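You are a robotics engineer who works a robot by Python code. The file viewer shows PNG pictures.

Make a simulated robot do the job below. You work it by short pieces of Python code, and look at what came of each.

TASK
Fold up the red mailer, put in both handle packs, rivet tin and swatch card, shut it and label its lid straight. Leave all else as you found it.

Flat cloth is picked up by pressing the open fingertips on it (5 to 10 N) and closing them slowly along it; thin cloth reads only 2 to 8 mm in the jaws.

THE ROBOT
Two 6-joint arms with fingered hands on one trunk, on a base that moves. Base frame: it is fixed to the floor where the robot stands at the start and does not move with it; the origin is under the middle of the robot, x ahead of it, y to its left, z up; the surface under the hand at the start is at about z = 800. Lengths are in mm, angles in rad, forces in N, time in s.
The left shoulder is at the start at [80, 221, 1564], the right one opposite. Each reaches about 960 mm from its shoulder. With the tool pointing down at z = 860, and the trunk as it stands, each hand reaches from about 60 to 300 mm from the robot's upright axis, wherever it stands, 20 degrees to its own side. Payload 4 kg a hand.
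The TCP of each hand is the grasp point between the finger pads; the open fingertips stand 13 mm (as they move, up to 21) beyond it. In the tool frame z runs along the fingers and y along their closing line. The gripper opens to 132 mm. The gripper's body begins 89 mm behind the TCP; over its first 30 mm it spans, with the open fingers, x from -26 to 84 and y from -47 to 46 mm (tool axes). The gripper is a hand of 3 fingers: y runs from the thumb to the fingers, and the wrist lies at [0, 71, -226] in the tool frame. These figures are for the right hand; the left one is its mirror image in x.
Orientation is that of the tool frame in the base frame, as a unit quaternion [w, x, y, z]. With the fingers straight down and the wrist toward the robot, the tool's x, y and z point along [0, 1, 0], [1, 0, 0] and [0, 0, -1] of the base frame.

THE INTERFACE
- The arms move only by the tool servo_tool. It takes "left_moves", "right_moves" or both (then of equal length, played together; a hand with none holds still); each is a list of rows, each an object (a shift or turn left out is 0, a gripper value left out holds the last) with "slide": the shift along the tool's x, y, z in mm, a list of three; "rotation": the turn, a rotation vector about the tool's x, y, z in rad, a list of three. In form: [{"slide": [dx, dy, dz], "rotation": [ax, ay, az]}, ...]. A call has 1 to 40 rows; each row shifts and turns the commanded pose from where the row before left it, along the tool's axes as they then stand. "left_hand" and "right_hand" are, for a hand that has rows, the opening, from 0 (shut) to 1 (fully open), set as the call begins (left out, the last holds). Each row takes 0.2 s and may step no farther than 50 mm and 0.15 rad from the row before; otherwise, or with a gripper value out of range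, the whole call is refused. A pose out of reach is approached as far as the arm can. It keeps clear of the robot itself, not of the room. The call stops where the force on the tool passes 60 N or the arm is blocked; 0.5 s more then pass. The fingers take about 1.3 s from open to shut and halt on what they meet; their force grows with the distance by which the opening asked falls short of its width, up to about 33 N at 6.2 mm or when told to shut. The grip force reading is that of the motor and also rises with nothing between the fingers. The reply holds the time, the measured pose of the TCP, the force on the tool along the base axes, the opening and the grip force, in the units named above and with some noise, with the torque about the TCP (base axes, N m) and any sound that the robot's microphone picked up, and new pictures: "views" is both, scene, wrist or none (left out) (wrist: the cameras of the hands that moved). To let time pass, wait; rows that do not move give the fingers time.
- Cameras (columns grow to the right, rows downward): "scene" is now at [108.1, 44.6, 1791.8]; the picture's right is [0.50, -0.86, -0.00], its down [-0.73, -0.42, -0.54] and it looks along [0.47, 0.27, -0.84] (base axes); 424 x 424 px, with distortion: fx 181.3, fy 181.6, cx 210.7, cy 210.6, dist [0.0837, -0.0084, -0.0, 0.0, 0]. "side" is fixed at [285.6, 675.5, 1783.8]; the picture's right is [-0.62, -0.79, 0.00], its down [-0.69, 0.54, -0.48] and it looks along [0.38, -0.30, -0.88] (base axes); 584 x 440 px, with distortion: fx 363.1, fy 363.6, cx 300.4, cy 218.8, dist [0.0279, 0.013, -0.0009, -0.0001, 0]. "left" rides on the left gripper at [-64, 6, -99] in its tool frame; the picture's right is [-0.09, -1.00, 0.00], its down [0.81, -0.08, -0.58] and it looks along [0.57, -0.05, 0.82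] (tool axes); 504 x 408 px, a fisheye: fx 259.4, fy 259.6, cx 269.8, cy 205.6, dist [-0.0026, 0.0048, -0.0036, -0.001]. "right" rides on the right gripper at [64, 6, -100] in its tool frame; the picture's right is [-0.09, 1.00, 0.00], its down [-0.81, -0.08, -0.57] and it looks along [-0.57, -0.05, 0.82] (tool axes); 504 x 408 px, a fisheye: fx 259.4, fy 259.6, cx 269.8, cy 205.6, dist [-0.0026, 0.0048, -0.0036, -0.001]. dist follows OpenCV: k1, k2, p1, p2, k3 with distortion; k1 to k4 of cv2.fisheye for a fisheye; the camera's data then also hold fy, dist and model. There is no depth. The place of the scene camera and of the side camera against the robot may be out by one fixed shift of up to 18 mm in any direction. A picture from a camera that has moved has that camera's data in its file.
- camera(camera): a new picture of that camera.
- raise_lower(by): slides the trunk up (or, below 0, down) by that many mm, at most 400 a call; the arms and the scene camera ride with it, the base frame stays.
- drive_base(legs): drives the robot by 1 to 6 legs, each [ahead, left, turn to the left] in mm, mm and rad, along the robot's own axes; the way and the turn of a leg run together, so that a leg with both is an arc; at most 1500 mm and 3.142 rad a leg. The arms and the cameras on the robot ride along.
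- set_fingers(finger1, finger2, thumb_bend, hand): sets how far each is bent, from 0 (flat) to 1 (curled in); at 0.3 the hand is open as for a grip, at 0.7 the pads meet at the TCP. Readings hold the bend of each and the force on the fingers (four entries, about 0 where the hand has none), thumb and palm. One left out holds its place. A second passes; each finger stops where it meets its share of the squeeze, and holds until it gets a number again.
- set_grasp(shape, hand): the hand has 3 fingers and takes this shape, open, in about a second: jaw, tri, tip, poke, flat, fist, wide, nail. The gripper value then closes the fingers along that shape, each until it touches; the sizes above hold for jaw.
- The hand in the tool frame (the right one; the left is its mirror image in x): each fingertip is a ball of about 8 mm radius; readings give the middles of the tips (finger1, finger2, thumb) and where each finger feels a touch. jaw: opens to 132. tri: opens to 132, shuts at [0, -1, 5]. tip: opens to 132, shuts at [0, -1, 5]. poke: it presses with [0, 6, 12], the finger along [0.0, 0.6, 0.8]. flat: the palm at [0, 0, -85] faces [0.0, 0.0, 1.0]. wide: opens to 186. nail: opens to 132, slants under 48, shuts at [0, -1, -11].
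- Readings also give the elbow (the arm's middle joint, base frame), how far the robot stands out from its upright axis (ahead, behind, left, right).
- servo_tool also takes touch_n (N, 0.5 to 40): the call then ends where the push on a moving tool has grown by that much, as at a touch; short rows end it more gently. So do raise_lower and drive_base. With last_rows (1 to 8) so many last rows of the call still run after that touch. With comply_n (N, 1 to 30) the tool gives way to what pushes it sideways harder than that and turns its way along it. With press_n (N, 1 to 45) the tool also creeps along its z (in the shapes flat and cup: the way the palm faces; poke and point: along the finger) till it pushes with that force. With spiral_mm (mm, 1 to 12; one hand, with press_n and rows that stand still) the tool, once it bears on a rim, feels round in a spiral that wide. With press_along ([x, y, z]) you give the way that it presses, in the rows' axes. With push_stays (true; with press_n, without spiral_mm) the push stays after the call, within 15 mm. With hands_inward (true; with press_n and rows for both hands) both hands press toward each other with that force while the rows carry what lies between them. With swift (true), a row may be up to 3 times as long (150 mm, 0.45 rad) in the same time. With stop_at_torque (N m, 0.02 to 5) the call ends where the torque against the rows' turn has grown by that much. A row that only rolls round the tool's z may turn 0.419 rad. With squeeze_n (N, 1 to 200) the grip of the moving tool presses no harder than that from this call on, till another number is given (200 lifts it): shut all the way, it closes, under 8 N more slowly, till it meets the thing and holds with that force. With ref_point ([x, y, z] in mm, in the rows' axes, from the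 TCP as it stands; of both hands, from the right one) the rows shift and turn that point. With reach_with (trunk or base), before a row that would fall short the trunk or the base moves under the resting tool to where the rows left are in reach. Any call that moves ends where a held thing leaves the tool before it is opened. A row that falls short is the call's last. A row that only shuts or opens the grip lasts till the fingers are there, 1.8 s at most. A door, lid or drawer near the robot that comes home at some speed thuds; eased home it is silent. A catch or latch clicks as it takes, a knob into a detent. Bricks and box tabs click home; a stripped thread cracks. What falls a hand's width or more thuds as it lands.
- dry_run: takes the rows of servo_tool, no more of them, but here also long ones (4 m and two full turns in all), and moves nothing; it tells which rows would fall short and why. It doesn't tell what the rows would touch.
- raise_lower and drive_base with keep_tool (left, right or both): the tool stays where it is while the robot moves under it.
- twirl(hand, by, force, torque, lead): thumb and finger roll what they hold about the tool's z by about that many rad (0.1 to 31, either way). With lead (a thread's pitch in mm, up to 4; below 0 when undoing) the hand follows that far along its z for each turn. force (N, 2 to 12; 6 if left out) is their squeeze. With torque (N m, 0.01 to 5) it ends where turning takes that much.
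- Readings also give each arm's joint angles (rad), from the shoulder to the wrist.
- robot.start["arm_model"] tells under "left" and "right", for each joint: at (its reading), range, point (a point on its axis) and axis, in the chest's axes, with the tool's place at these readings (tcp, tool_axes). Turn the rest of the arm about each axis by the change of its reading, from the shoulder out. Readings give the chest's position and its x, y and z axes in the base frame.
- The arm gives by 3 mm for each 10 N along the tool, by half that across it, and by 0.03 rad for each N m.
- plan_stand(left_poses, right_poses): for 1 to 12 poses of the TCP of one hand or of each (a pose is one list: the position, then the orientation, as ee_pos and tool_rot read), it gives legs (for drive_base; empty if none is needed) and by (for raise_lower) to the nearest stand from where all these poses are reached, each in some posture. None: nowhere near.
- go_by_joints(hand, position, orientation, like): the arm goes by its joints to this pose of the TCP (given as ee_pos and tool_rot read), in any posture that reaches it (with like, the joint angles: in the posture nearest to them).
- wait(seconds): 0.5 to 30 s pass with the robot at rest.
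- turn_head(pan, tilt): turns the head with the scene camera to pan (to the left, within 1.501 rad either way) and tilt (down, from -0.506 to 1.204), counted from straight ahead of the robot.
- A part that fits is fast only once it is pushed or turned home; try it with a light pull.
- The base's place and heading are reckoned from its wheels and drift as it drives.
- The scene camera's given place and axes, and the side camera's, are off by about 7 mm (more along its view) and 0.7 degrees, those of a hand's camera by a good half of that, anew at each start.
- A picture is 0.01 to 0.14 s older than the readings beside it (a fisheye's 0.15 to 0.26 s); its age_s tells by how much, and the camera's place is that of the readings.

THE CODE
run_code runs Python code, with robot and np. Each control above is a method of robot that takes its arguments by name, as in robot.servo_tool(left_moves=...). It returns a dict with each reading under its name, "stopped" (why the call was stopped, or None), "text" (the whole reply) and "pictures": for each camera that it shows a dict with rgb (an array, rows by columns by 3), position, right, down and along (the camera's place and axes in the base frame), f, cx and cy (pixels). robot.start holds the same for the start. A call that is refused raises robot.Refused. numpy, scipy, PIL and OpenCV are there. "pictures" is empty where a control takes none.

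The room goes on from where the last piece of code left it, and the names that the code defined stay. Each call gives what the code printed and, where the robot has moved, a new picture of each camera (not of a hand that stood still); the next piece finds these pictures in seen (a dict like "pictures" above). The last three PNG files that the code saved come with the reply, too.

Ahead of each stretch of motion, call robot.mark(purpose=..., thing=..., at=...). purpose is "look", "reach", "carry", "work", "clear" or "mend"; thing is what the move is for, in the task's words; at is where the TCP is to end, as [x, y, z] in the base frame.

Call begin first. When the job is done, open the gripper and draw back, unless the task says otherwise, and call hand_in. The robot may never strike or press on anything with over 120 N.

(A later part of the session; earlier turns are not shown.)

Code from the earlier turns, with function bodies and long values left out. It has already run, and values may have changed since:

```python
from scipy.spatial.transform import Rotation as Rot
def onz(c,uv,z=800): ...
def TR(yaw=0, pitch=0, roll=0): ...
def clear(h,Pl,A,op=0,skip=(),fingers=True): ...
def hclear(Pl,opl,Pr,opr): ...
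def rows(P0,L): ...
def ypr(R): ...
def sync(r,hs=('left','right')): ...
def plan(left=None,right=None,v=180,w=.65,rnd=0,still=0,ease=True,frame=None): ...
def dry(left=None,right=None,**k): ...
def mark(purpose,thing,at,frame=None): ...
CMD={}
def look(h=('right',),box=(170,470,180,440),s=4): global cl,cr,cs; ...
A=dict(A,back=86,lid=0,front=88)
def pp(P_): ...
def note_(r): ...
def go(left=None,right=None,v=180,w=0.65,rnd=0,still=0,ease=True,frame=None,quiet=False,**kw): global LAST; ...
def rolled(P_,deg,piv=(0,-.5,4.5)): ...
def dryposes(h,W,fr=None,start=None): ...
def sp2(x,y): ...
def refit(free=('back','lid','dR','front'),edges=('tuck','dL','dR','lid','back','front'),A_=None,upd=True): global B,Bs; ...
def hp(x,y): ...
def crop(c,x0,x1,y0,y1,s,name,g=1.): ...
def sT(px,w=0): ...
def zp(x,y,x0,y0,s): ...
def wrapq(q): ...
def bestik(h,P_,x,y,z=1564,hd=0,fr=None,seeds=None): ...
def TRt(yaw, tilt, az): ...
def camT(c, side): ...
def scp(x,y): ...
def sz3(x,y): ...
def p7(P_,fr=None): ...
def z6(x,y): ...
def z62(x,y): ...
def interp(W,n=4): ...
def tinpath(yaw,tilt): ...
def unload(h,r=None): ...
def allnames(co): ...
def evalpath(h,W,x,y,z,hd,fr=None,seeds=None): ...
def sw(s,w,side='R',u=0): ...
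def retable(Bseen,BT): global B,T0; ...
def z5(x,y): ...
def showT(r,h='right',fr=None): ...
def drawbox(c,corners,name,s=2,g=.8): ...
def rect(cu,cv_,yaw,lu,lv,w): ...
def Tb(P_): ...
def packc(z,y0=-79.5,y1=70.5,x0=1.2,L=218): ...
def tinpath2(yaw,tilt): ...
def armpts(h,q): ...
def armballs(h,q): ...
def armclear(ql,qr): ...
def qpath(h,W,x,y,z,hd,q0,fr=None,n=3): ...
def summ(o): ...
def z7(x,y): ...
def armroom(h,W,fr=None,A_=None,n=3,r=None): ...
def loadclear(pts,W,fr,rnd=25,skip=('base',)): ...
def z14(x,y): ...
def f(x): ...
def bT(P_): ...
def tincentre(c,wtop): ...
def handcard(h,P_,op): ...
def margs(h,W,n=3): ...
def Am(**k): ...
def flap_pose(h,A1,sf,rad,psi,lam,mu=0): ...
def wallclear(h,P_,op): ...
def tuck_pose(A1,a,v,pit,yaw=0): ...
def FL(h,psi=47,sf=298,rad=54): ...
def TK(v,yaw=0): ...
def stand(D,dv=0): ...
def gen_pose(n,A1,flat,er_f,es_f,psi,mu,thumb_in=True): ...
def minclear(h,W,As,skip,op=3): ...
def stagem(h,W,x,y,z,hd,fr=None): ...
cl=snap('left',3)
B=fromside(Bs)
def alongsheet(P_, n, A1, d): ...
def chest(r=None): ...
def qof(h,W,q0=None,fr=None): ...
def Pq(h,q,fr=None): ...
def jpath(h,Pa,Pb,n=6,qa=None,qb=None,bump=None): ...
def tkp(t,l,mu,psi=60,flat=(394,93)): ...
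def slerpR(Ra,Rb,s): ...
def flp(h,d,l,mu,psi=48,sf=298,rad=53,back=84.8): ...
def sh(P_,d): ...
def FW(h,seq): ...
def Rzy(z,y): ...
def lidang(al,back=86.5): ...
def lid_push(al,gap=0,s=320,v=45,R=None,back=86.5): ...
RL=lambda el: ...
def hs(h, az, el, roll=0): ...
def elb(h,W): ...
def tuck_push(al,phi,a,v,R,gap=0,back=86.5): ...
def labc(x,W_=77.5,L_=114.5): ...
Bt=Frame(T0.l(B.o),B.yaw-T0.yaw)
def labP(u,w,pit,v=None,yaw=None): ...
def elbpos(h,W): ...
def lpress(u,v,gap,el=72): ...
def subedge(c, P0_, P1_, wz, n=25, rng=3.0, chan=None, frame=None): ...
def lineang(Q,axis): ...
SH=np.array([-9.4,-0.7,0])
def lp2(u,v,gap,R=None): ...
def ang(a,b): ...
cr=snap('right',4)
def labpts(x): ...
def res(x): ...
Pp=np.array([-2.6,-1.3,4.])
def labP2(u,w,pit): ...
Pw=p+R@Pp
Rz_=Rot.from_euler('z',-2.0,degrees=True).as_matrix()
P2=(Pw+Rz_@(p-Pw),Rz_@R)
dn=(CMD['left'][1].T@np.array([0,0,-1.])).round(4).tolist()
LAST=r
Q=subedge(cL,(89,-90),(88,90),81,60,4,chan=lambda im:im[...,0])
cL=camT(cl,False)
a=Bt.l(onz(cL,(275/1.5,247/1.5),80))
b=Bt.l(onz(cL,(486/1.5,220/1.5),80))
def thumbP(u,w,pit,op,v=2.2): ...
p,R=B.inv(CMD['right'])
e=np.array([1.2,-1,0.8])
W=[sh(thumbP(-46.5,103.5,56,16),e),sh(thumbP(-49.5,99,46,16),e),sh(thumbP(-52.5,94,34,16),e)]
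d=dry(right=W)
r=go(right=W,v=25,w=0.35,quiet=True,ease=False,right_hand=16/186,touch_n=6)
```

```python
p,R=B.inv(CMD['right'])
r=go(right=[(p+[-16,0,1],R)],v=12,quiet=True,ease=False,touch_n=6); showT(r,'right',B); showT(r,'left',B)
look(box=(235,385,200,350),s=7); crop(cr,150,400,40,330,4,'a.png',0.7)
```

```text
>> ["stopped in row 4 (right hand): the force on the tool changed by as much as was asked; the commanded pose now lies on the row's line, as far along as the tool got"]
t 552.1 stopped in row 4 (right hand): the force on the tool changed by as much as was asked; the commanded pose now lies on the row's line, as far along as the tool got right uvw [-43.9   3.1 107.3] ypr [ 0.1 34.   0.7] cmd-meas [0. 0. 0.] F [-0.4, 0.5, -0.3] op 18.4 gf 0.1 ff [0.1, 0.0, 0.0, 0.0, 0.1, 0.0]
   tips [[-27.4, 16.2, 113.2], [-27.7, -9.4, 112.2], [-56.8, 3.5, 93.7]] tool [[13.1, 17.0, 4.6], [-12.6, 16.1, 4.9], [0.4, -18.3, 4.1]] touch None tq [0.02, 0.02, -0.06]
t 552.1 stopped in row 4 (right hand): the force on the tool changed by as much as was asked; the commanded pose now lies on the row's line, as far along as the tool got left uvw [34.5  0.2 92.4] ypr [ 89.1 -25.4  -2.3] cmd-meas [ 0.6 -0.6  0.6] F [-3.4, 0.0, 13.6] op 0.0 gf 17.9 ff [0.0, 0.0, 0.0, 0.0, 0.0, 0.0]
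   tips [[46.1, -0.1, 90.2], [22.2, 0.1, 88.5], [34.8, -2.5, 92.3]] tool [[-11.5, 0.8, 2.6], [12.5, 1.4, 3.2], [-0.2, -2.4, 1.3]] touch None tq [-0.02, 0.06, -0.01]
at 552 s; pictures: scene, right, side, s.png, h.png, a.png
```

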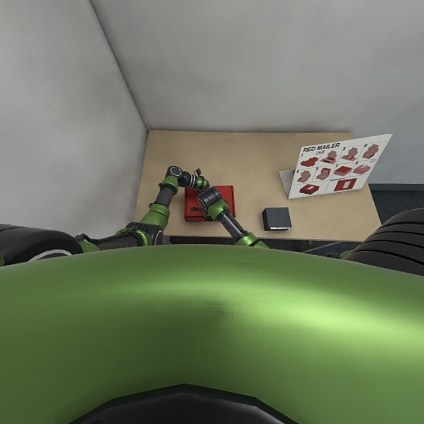

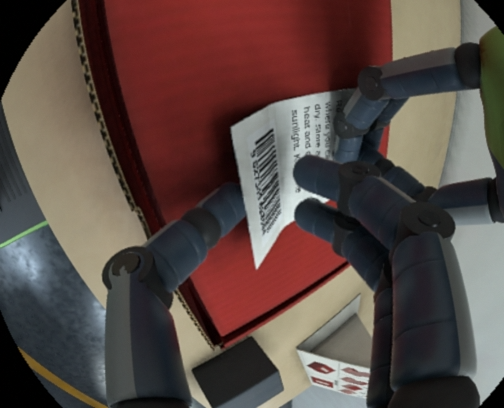

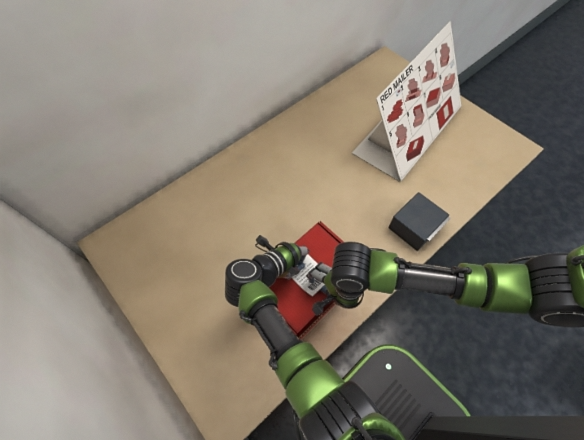

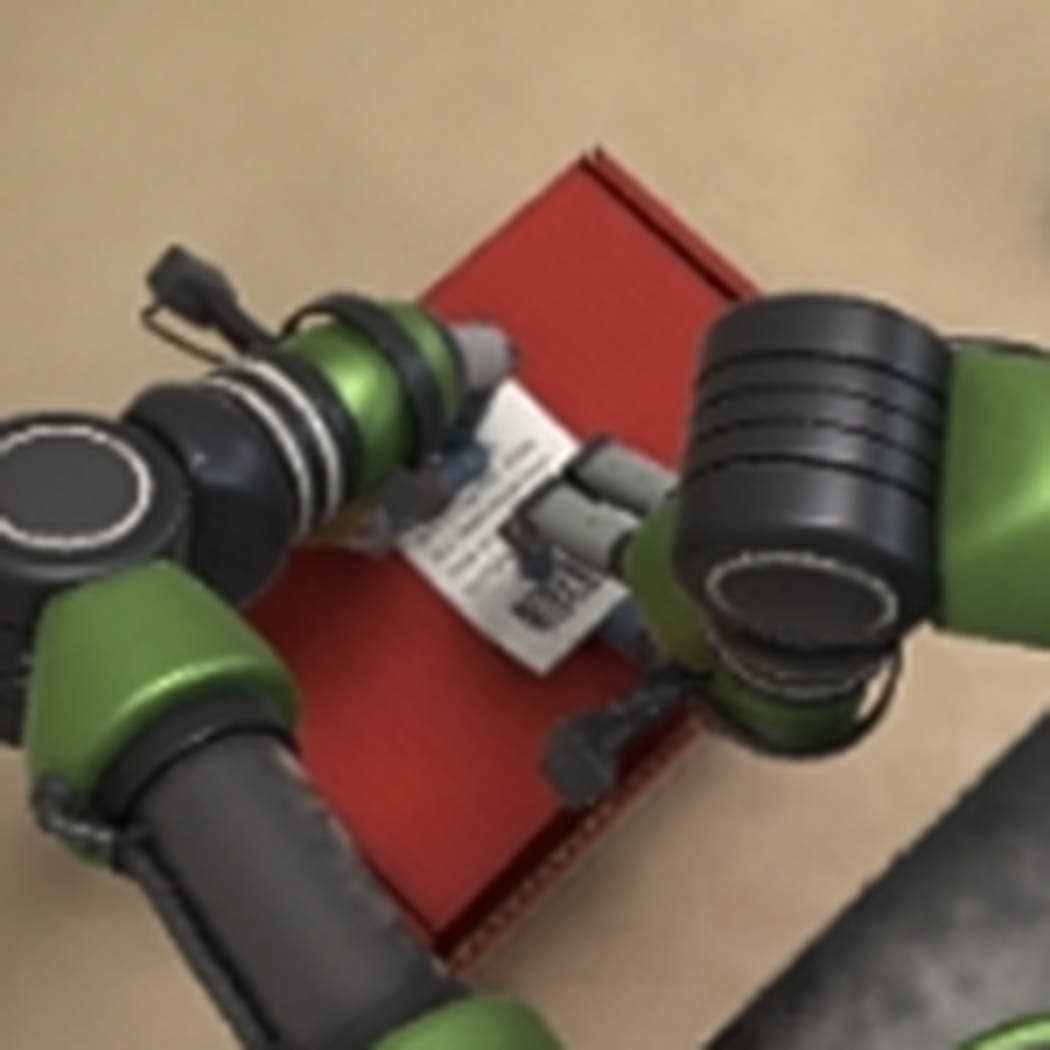

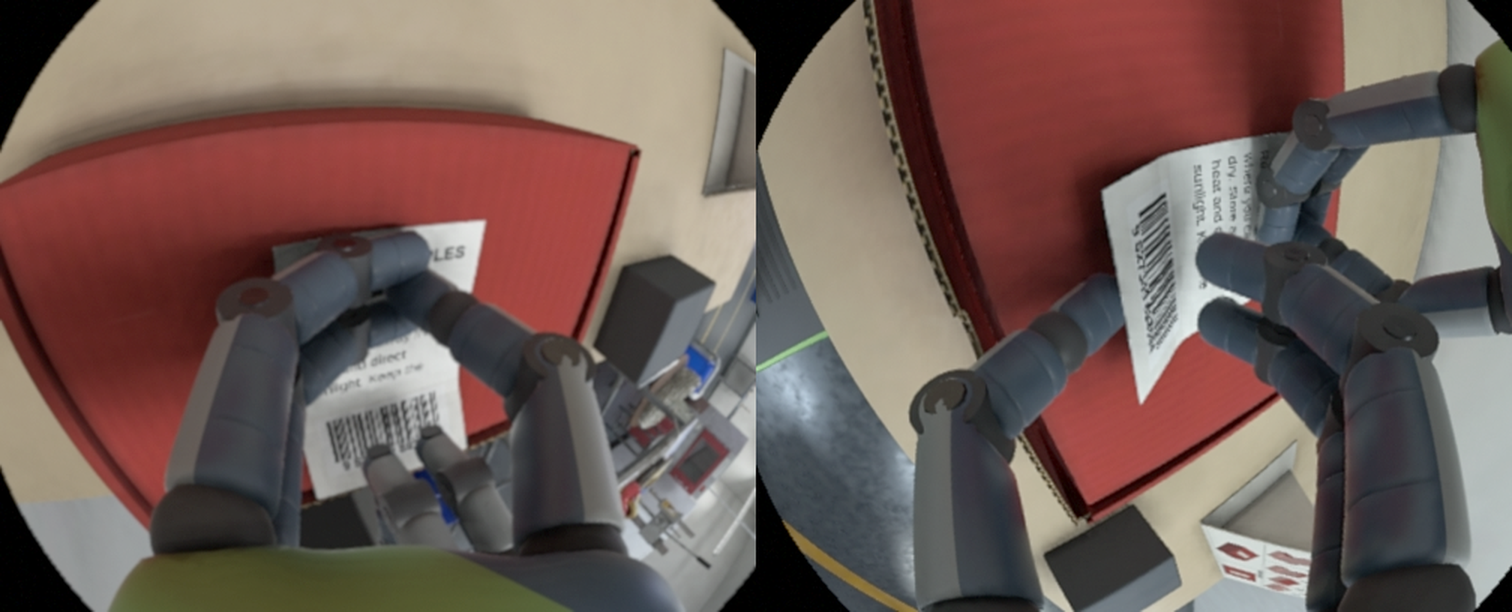

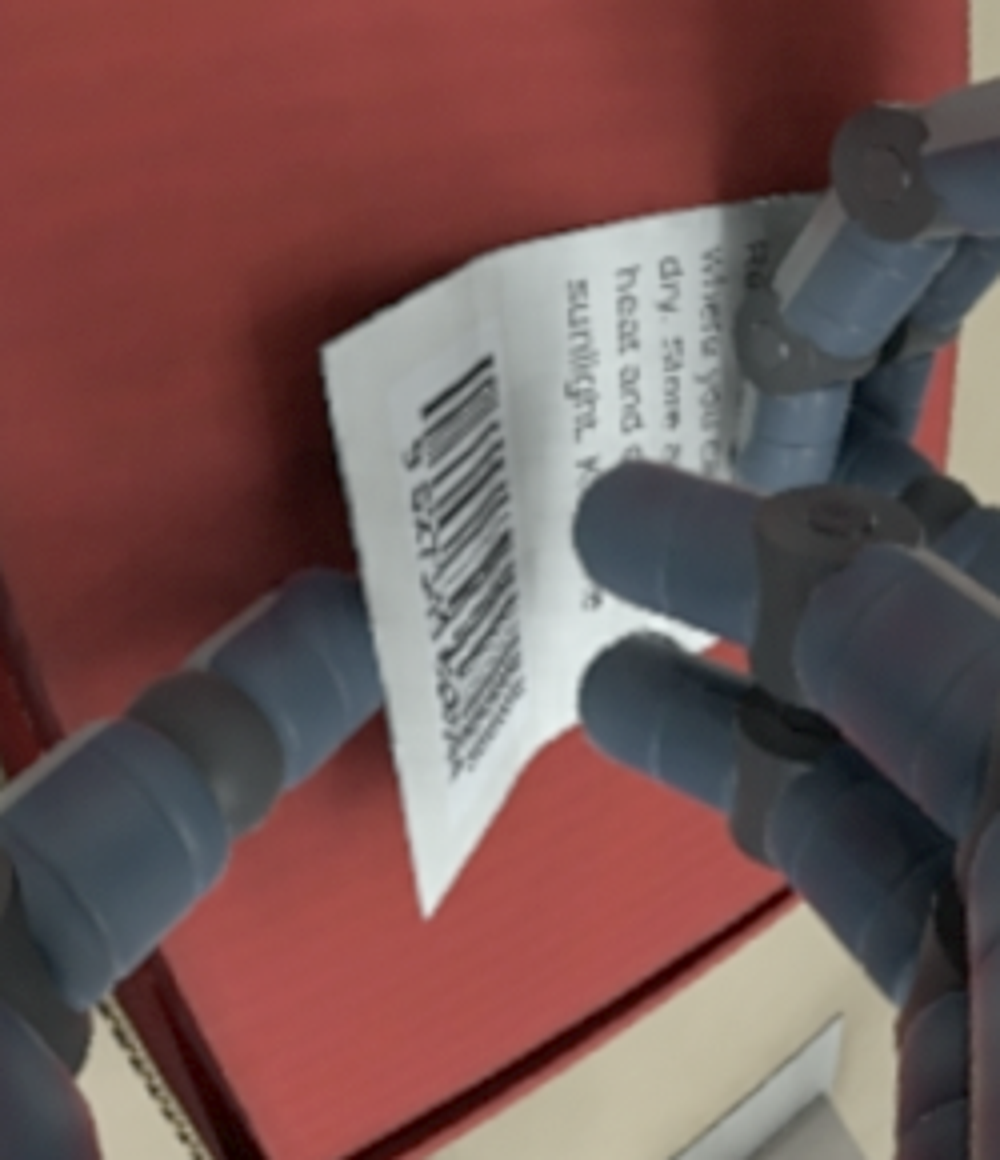

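```python
import inspect
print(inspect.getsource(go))
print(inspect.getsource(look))
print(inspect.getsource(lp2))
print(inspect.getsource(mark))
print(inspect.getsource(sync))
look()
```

```text
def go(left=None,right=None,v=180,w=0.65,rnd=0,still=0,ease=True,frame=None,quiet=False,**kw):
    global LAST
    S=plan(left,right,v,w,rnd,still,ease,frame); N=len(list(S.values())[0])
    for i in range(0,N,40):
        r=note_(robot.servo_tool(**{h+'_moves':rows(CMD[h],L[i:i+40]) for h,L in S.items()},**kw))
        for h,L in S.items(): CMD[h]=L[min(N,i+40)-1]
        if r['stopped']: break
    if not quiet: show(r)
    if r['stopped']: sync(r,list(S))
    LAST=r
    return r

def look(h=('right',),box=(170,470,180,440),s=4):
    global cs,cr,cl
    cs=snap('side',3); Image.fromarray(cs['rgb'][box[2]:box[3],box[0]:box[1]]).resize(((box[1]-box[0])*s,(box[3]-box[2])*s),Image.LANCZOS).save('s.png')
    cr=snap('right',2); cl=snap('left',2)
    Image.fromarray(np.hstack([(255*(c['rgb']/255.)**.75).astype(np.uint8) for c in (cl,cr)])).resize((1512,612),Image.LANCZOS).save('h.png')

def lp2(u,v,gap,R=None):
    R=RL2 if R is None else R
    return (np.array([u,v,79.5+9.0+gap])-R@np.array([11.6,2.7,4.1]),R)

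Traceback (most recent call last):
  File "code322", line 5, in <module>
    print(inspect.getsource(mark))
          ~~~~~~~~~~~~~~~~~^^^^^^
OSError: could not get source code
at 552 s; pictures: none, as the robot has not moved
```

```python
look(box=(235,385,200,350),s=7)
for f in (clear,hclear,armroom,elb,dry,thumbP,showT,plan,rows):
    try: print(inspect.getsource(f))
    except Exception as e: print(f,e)
print(LAST['text'])
```

```text
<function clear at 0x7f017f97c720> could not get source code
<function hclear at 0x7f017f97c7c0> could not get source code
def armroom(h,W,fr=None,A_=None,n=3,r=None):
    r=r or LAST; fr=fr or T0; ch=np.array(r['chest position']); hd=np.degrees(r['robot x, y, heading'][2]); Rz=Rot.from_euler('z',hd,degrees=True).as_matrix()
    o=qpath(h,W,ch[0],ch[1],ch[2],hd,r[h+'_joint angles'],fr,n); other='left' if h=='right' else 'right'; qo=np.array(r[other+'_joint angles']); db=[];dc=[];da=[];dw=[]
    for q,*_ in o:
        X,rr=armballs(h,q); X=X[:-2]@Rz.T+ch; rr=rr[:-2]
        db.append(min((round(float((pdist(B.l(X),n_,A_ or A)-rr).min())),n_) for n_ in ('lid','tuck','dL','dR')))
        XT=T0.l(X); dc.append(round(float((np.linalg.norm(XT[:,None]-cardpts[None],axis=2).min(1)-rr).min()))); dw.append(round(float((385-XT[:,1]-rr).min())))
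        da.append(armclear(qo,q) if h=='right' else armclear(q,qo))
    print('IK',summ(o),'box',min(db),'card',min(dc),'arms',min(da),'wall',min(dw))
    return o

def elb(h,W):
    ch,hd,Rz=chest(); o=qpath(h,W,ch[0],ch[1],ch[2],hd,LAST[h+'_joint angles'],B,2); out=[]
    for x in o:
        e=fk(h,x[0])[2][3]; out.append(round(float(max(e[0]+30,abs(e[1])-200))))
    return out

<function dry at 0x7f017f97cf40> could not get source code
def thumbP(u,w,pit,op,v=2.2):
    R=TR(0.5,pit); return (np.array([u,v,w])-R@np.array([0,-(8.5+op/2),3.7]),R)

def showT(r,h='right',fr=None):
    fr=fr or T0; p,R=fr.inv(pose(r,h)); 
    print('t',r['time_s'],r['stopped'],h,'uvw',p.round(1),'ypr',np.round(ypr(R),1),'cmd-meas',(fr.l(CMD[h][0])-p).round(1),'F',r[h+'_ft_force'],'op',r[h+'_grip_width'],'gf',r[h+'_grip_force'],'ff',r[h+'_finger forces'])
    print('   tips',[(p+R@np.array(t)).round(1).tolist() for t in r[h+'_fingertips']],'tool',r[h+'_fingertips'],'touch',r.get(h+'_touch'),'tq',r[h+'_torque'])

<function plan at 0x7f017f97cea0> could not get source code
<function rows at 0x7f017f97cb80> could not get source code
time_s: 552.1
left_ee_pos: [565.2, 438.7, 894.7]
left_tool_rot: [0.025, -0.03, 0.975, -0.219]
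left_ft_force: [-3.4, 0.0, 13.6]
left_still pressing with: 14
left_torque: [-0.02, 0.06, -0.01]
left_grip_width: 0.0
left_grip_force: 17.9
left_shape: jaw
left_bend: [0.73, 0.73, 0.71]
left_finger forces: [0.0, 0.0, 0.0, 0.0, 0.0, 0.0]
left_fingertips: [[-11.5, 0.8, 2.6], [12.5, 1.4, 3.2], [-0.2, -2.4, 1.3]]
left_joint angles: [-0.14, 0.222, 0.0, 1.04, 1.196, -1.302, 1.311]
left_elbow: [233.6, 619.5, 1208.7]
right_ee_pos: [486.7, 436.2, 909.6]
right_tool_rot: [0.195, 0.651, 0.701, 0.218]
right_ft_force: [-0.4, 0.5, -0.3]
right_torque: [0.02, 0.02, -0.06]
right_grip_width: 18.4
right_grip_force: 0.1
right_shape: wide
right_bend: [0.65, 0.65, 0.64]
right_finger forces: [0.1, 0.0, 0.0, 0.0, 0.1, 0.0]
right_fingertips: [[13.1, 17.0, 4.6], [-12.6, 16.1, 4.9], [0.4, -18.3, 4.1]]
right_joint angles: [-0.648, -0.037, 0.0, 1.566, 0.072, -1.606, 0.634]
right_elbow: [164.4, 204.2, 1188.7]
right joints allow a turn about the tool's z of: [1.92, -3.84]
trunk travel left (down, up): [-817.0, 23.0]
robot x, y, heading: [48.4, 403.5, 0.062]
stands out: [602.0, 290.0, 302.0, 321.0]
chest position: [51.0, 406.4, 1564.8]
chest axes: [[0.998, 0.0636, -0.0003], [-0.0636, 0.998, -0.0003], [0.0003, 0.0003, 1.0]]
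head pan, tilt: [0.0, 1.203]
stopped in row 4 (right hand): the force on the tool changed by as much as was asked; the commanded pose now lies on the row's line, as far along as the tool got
at 552 s; pictures: s.png, h.png
```

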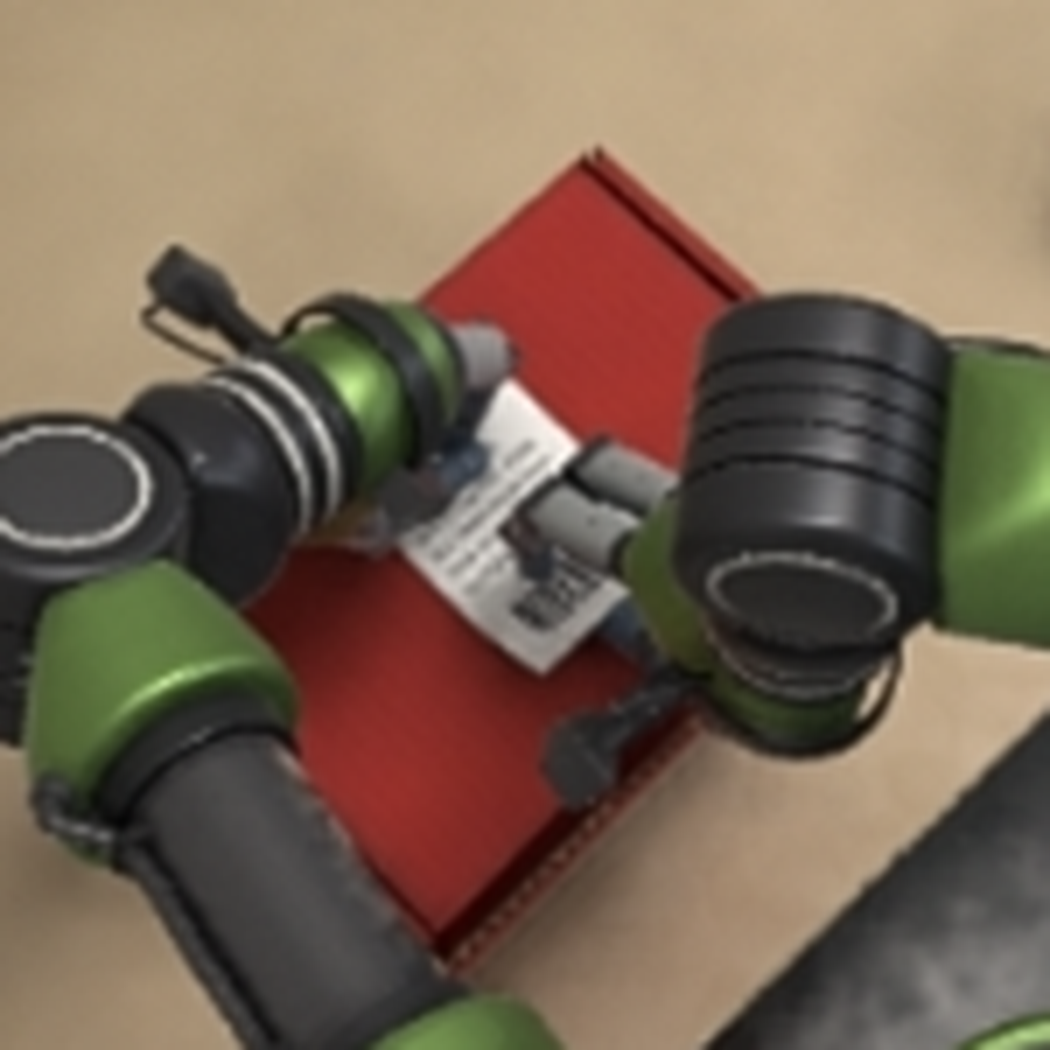

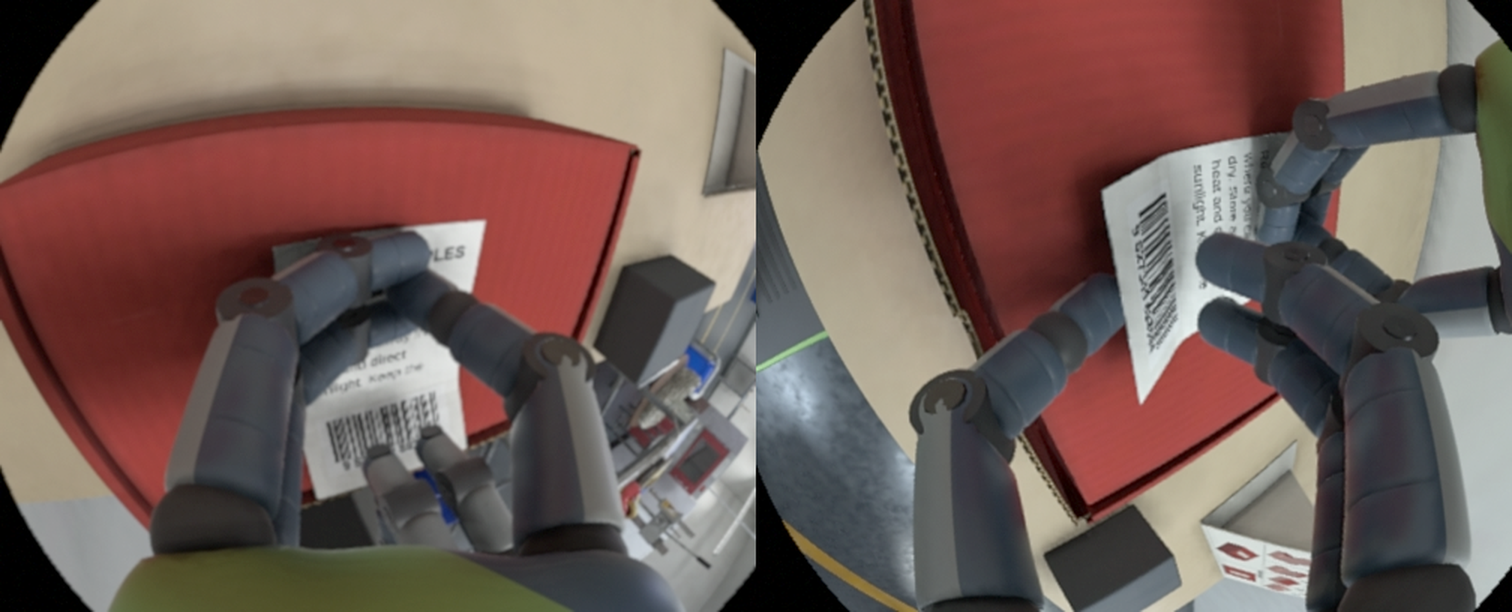

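```python
showT(LAST,'right',B); showT(LAST,'left',B)
p0,R0=B.inv(CMD['right']); print(p0,ypr(R0))
W1=[(np.array([-72,3,111.]),TR(0,36))]
for cand in ([(np.array([-90,-5,135.]),TR(3,50)),(np.array([-95,-25,165.]),TR(5,62))],
             [(np.array([-90,-5,135.]),TR(3,50)),(np.array([-90,-60,175.]),TR(15,62))],
             [(np.array([-90,-5,135.]),TR(3,50)),(np.array([-115,-10,175.]),TR(10,66))],
             [(np.array([-85,-5,135.]),TR(5,50)),(np.array([-60,-110,190.]),TR(18,62))],
             ):
    W=W1+cand
    print(elb('right',W))
    try: armroom('right',W,B)
    except Exception as e: print('err',e)
    try: print(dry(right=W))
    except Exception as e: print('err',e)
for P in [(p0,R0)]+W1:
    print(clear('right',(P[0]-SH,P[1]),A,18))
```

```text
t 552.1 stopped in row 4 (right hand): the force on the tool changed by as much as was asked; the commanded pose now lies on the row's line, as far along as the tool got right uvw [-43.9   3.1 107.3] ypr [ 0.1 34.   0.7] cmd-meas [0. 0. 0.] F [-0.4, 0.5, -0.3] op 18.4 gf 0.1 ff [0.1, 0.0, 0.0, 0.0, 0.1, 0.0]
   tips [[-27.4, 16.2, 113.2], [-27.7, -9.4, 112.2], [-56.8, 3.5, 93.7]] tool [[13.1, 17.0, 4.6], [-12.6, 16.1, 4.9], [0.4, -18.3, 4.1]] touch None tq [0.02, 0.02, -0.06]
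t 552.1 stopped in row 4 (right hand): the force on the tool changed by as much as was asked; the commanded pose now lies on the row's line, as far along as the tool got left uvw [34.5  0.2 92.4] ypr [ 89.1 -25.4  -2.3] cmd-meas [ 0.6 -0.6  0.6] F [-3.4, 0.0, 13.6] op 0.0 gf 17.9 ff [0.0, 0.0, 0.0, 0.0, 0.0, 0.0]
   tips [[46.1, -0.1, 90.2], [22.2, 0.1, 88.5], [34.8, -2.5, 92.3]] tool [[-11.5, 0.8, 2.6], [12.5, 1.4, 3.2], [-0.2, -2.4, 1.3]] touch None tq [-0.02, 0.06, -0.01]
[-43.9   3.1 107.3] [ 0.1 34.   0.7]
[107, 85, 67, 86, 105]
IK ((0.42, 5), 67) box (157, 'lid') card 503 arms 34 wall 371
every row is in reach
right fingertips at the last pose, as now bent (base frame): [[449.0, 418.0, 979.0], [453.0, 394.0, 979.0], [434.0, 403.0, 949.0]]
[107, 85, 67, 94, 109]
IK ((0.42, 5), 67) box (157, 'lid') card 475 arms 34 wall 371
every row is in reach
right fingertips at the last pose, as now bent (base frame): [[454.0, 385.0, 989.0], [462.0, 362.0, 989.0], [442.0, 368.0, 959.0]]
[107, 85, 67, 96, 126]
IK ((0.42, 5), 67) box (157, 'lid') card 503 arms 34 wall 371
every row is in reach
right fingertips at the last pose, as now bent (base frame): [[426.0, 432.0, 990.0], [432.0, 409.0, 990.0], [415.0, 417.0, 958.0]]
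[107, 85, 66, 86, 66]
IK ((0.42, 5), 66) box (157, 'lid') card 421 arms 34 wall 371
every row is in reach
right fingertips at the last pose, as now bent (base frame): [[487.0, 338.0, 1004.0], [496.0, 315.0, 1004.0], [475.0, 320.0, 974.0]]
[(4, 'thd', 'lid'), (13, 'thm', 'tuck')]
[(8, 'thd', 'lid'), (8, 'thd', 'tuck')]
at 552 s; pictures: scene, side
```

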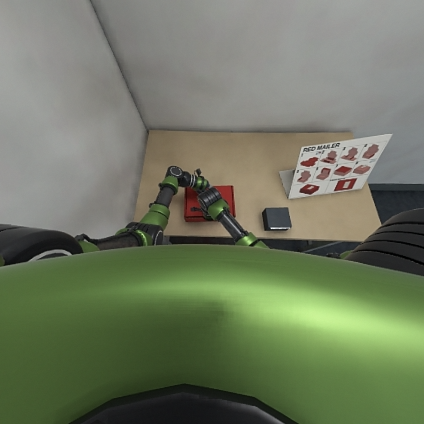

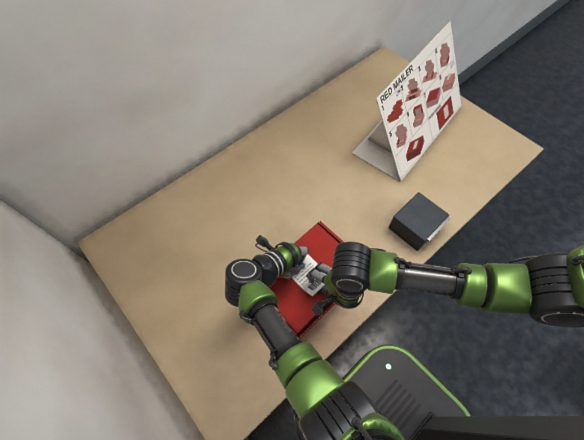

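```python
mark('clear','label',(-72,3,111),B)
r=go(right=[(np.array([-72,3,111.]),TR(0,36))],v=40,touch_n=5,quiet=True)
showT(r,'right',B); showT(r,'left',B)
look(box=(235,385,200,350),s=7)
```

```text
t 554.0 None right uvw [-71.1   1.8 111.9] ypr [ 0.7 36.  -0.4] cmd-meas [-0.9  1.2 -0.9] F [0.2, -0.7, 0.3] op 17.0 gf 0.0 ff [0.0, 0.1, 0.0, 0.0, 0.0, 0.1]
   tips [[-54.7, 15.1, 118.2], [-55.1, -10.7, 117.5], [-82.3, 1.1, 99.0]] tool [[13.1, 17.0, 4.6], [-12.6, 16.1, 4.9], [-0.5, -16.7, 3.9]] touch None tq [0.03, -0.03, 0.0]
t 554.0 None left uvw [34.5  0.2 92.5] ypr [ 89.1 -25.4  -2.3] cmd-meas [ 0.6 -0.6  0.5] F [-4.2, 0.6, 13.6] op 0.0 gf 17.6 ff [0.1, 0.0, 0.1, 0.1, 0.0, 0.0]
   tips [[46.1, -0.1, 90.3], [22.2, 0.1, 88.6], [34.8, -2.5, 92.4]] tool [[-11.5, 0.8, 2.6], [12.5, 1.4, 3.2], [-0.2, -2.4, 1.3]] touch None tq [-0.02, 0.01, 0.03]
at 554 s; pictures: scene, right, side, s.png, h.png
```

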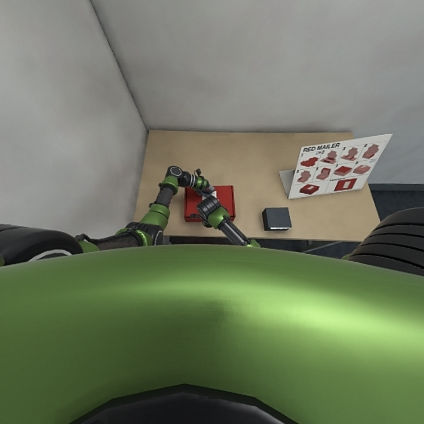

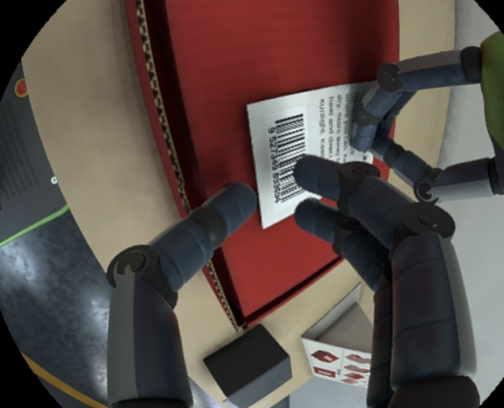

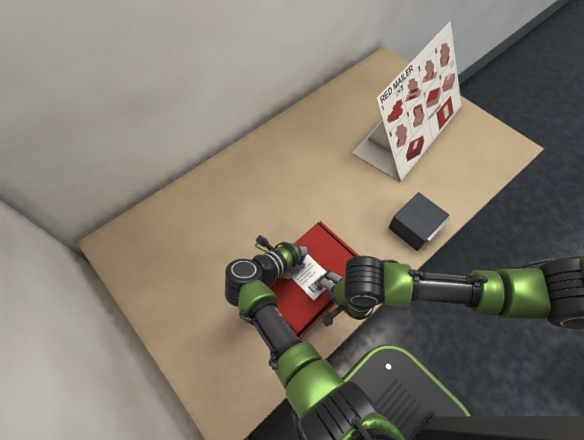

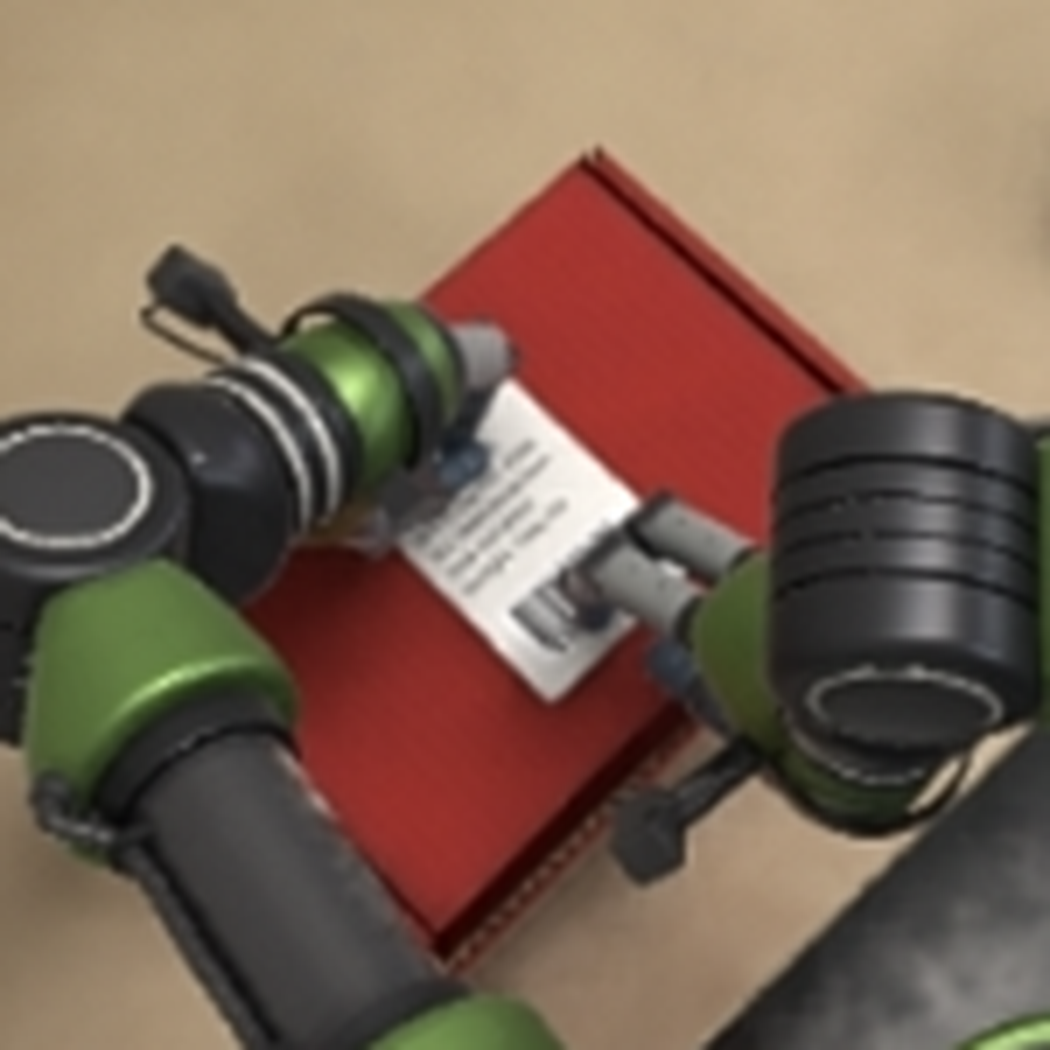

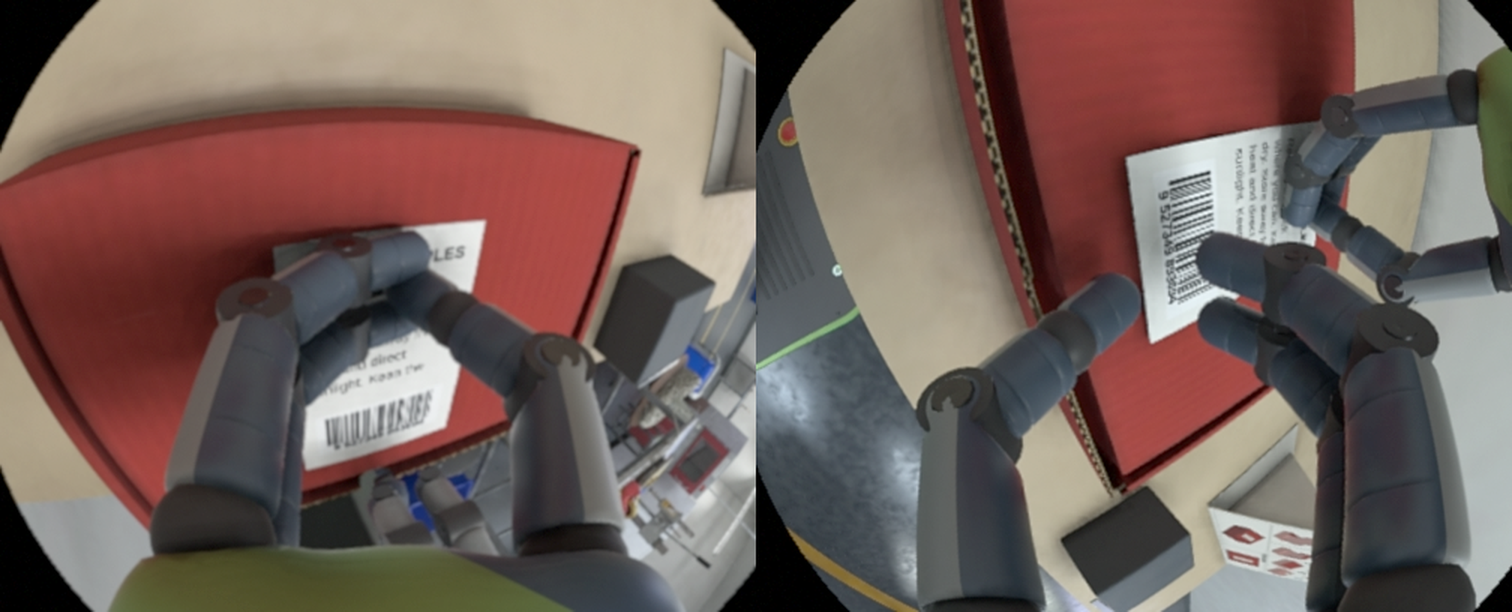

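```python
for cand in ([(np.array([-85,-15,150.]),TR(5,50)),(np.array([-70,-140,200.]),TR(20,60))],
             [(np.array([-85,-15,150.]),TR(5,50)),(np.array([-90,-140,210.]),TR(25,66))],
             [(np.array([-85,-15,150.]),TR(5,50)),(np.array([-60,-190,220.]),TR(20,66))],
             [(np.array([-85,-15,150.]),TR(5,50)),(np.array([-100,-120,210.]),TR(10,72))],
             ):
    W=cand
    print(elb('right',W))
    armroom('right',W,B)
    print(dry(right=W))
    print(hclear(lp2(-46,-24,0),0,W[-1],17))
path=[(22,-1.5),(-46,-2),(-46,22),(22,23),(22,-24),(-46,-25)]
WL=[lp2(u,v,0) for u,v in path]
print(dry(left=WL)); print(elb('left',WL))
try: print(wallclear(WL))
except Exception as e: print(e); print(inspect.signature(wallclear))
armroom('left',WL,B)
```

```text
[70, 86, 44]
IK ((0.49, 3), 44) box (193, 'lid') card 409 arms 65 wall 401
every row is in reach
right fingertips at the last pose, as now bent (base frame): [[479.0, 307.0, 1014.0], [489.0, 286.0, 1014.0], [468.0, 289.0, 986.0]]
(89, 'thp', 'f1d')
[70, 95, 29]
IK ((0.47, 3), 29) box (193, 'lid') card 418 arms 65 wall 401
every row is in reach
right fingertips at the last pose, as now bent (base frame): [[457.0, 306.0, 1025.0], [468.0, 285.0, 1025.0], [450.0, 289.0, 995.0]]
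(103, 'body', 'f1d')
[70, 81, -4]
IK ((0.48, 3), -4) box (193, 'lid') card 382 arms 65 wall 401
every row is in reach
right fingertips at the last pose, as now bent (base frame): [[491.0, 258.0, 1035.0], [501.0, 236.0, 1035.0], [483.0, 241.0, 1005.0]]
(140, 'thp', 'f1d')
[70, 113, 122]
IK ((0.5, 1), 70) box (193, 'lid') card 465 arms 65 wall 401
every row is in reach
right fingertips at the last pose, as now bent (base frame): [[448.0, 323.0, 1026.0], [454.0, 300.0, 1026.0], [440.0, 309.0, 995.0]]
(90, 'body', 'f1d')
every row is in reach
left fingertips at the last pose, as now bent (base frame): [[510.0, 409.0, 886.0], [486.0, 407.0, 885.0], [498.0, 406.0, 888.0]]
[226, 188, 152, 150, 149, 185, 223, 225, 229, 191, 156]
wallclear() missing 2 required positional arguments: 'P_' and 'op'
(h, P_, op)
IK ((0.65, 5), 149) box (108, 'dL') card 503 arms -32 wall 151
at 554 s; pictures: scene, side
```

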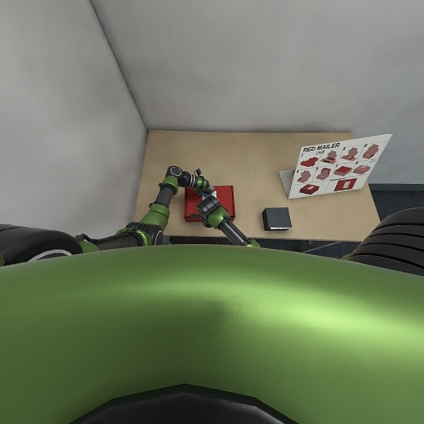

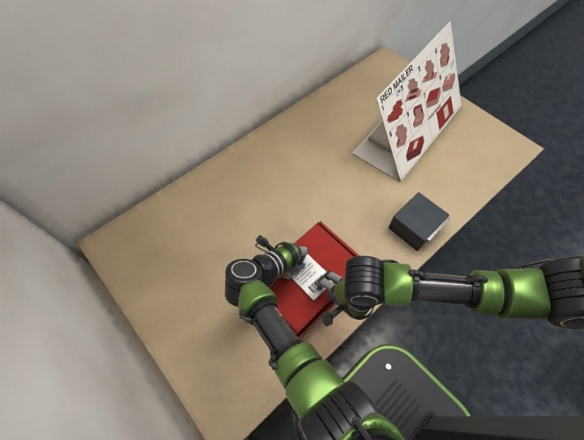

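```python
W=[(np.array([-85,-15,150.]),TR(5,50)),(np.array([-100,-120,210.]),TR(10,72))]
mark('clear','label',W[-1][0],B)
r=go(right=W,v=170,rnd=40,quiet=True)
showT(r,'right',B); showT(r,'left',B)
look(box=(235,385,200,350),s=7)
armroom('left',WL,B)
```

```text
t 556.7 None right uvw [ -97.4 -123.3  208.8] ypr [10.4 71.8 -0.2] cmd-meas [-2.6  3.3  1.2] F [0.4, 0.5, -0.4] op 17.0 gf 0.0 ff [0.0, 0.0, 0.0, 0.0, 0.1, 0.0]
   tips [[-90.2, -108.7, 223.5], [-85.7, -134.0, 222.6], [-98.8, -124.1, 191.8]] tool [[13.1, 17.0, 4.6], [-12.6, 16.1, 4.9], [-0.5, -16.7, 3.9]] touch None tq [0.0, -0.02, 0.0]
t 556.7 None left uvw [34.5  0.2 92.4] ypr [ 89.1 -25.3  -2.4] cmd-meas [ 0.6 -0.6  0.6] F [-0.8, 0.9, 14.6] op 0.0 gf 17.9 ff [0.0, 0.1, 0.0, 0.0, 0.0, 0.0]
   tips [[46.1, -0.1, 90.2], [22.2, 0.1, 88.5], [34.4, -1.8, 90.7]] tool [[-11.5, 0.8, 2.6], [12.5, 1.4, 3.2], [0.2, -1.1, 2.5]] touch None tq [-0.03, 0.02, -0.02]
IK ((0.65, 5), 151) box (108, 'dL') card 503 arms 92 wall 154
at 557 s; pictures: scene, right, side, s.png, h.png
```

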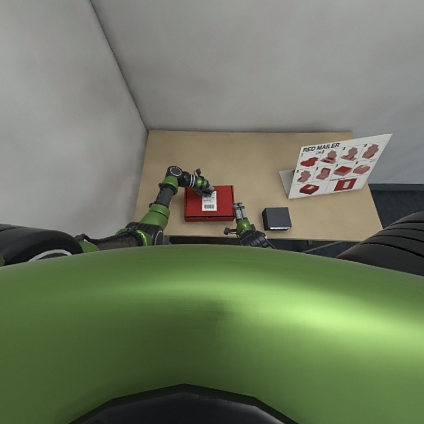

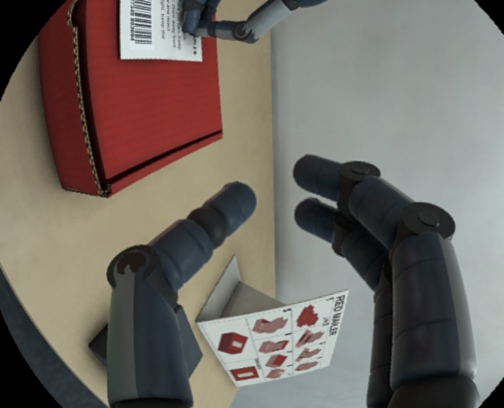

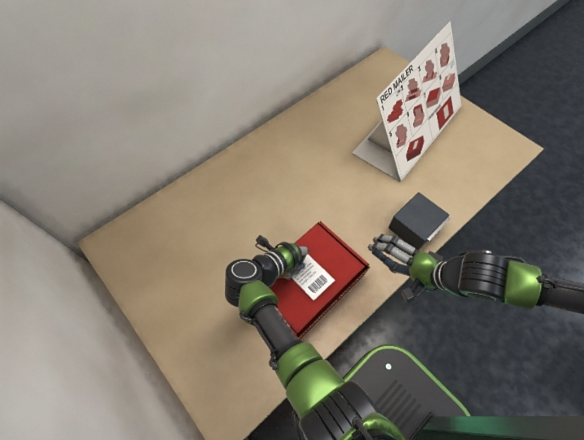

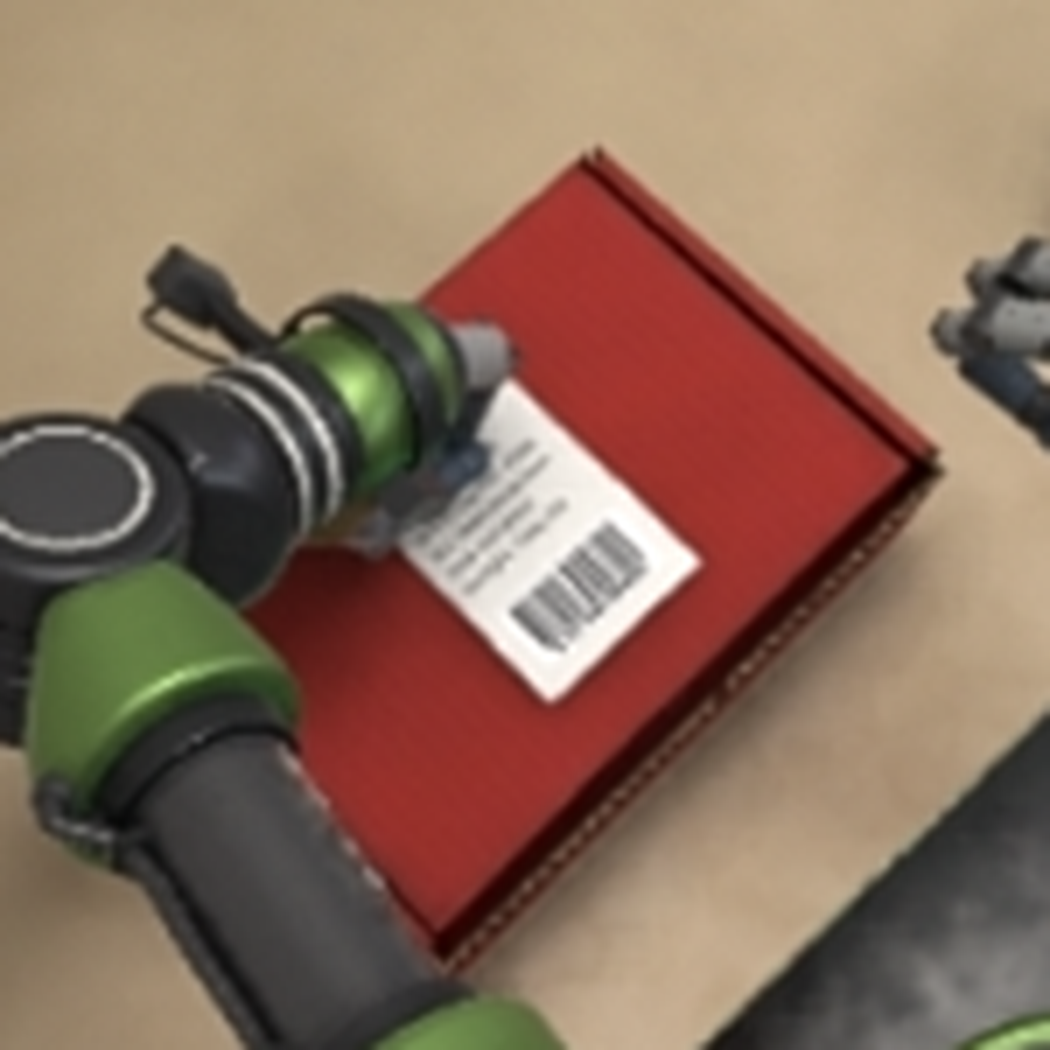

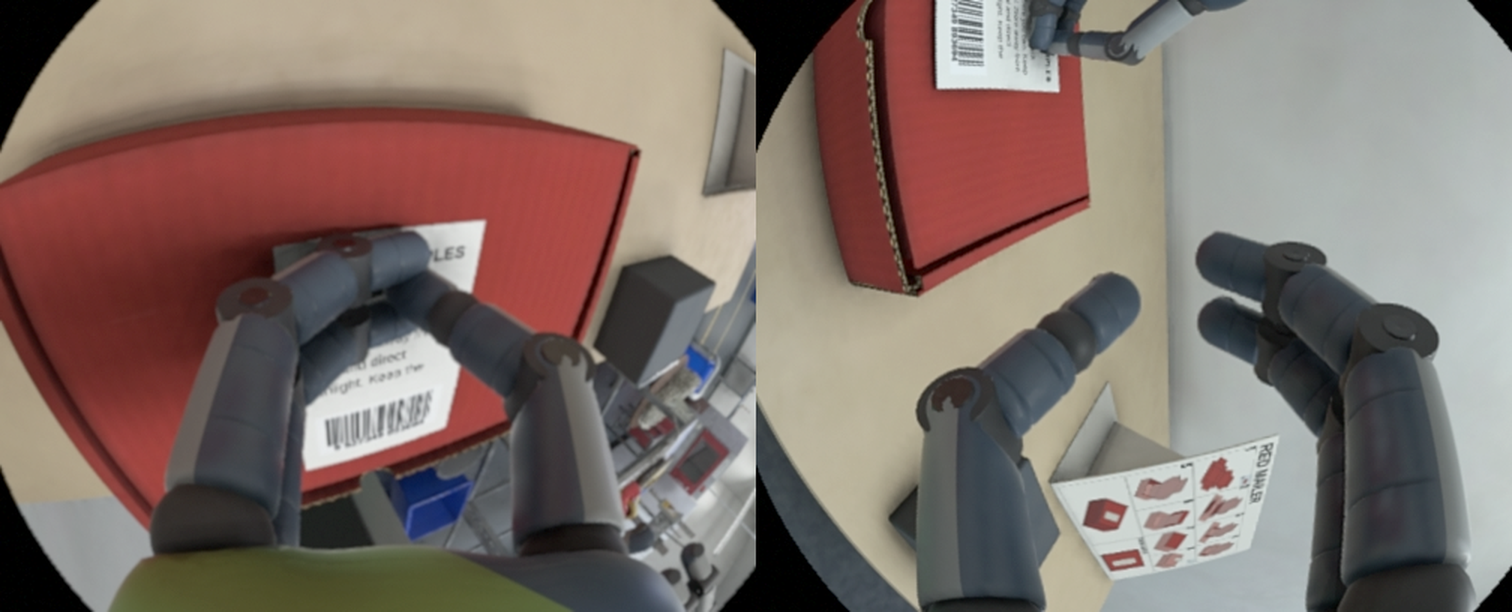

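```python
pL,RLc=B.inv(CMD['left'])
dn=(CMD['left'][1].T@np.array([0,0,-1.])).tolist()
tgt=(pL+np.array([-68,-2,-1.5]),RLc)
mark('work','label',tgt[0],B)
r=go(left=[tgt],v=40,still=1,press_n=8,press_along=dn,push_stays=True,quiet=True)
showT(r,'left',B); print(r['text'][-400:])
sync(r,['left'])
look(box=(235,385,200,350),s=7)
```

```text
t 559.1 None left uvw [-32.4  -1.6  90. ] ypr [ 89.1 -25.3  -2.4] cmd-meas [-0.5 -0.8  1.5] F [2.2, 0.4, 7.0] op 0.0 gf 18.8 ff [0.0, 0.0, 0.1, 0.1, 0.0, 0.0]
   tips [[-20.8, -2.0, 87.8], [-44.8, -1.8, 86.1], [-32.6, -3.7, 88.3]] tool [[-11.5, 0.8, 2.6], [12.5, 1.4, 3.2], [0.2, -1.1, 2.5]] touch None tq [-0.02, -0.02, 0.01]
2, -0.883, 0.419]
right_elbow: [-22.6, 81.3, 1244.6]
left joints allow a turn about the tool's z of: [4.887, -1.222]
trunk travel left (down, up): [-817.0, 23.0]
robot x, y, heading: [48.4, 403.5, 0.062]
stands out: [534.0, 290.0, 303.0, 390.0]
chest position: [50.8, 405.0, 1565.2]
chest axes: [[0.998, 0.0636, -0.0006], [-0.0636, 0.998, 0.0003], [0.0006, -0.0003, 1.0]]
head pan, tilt: [0.0, 1.201]
at 559 s; pictures: scene, left, side, s.png, h.png
```

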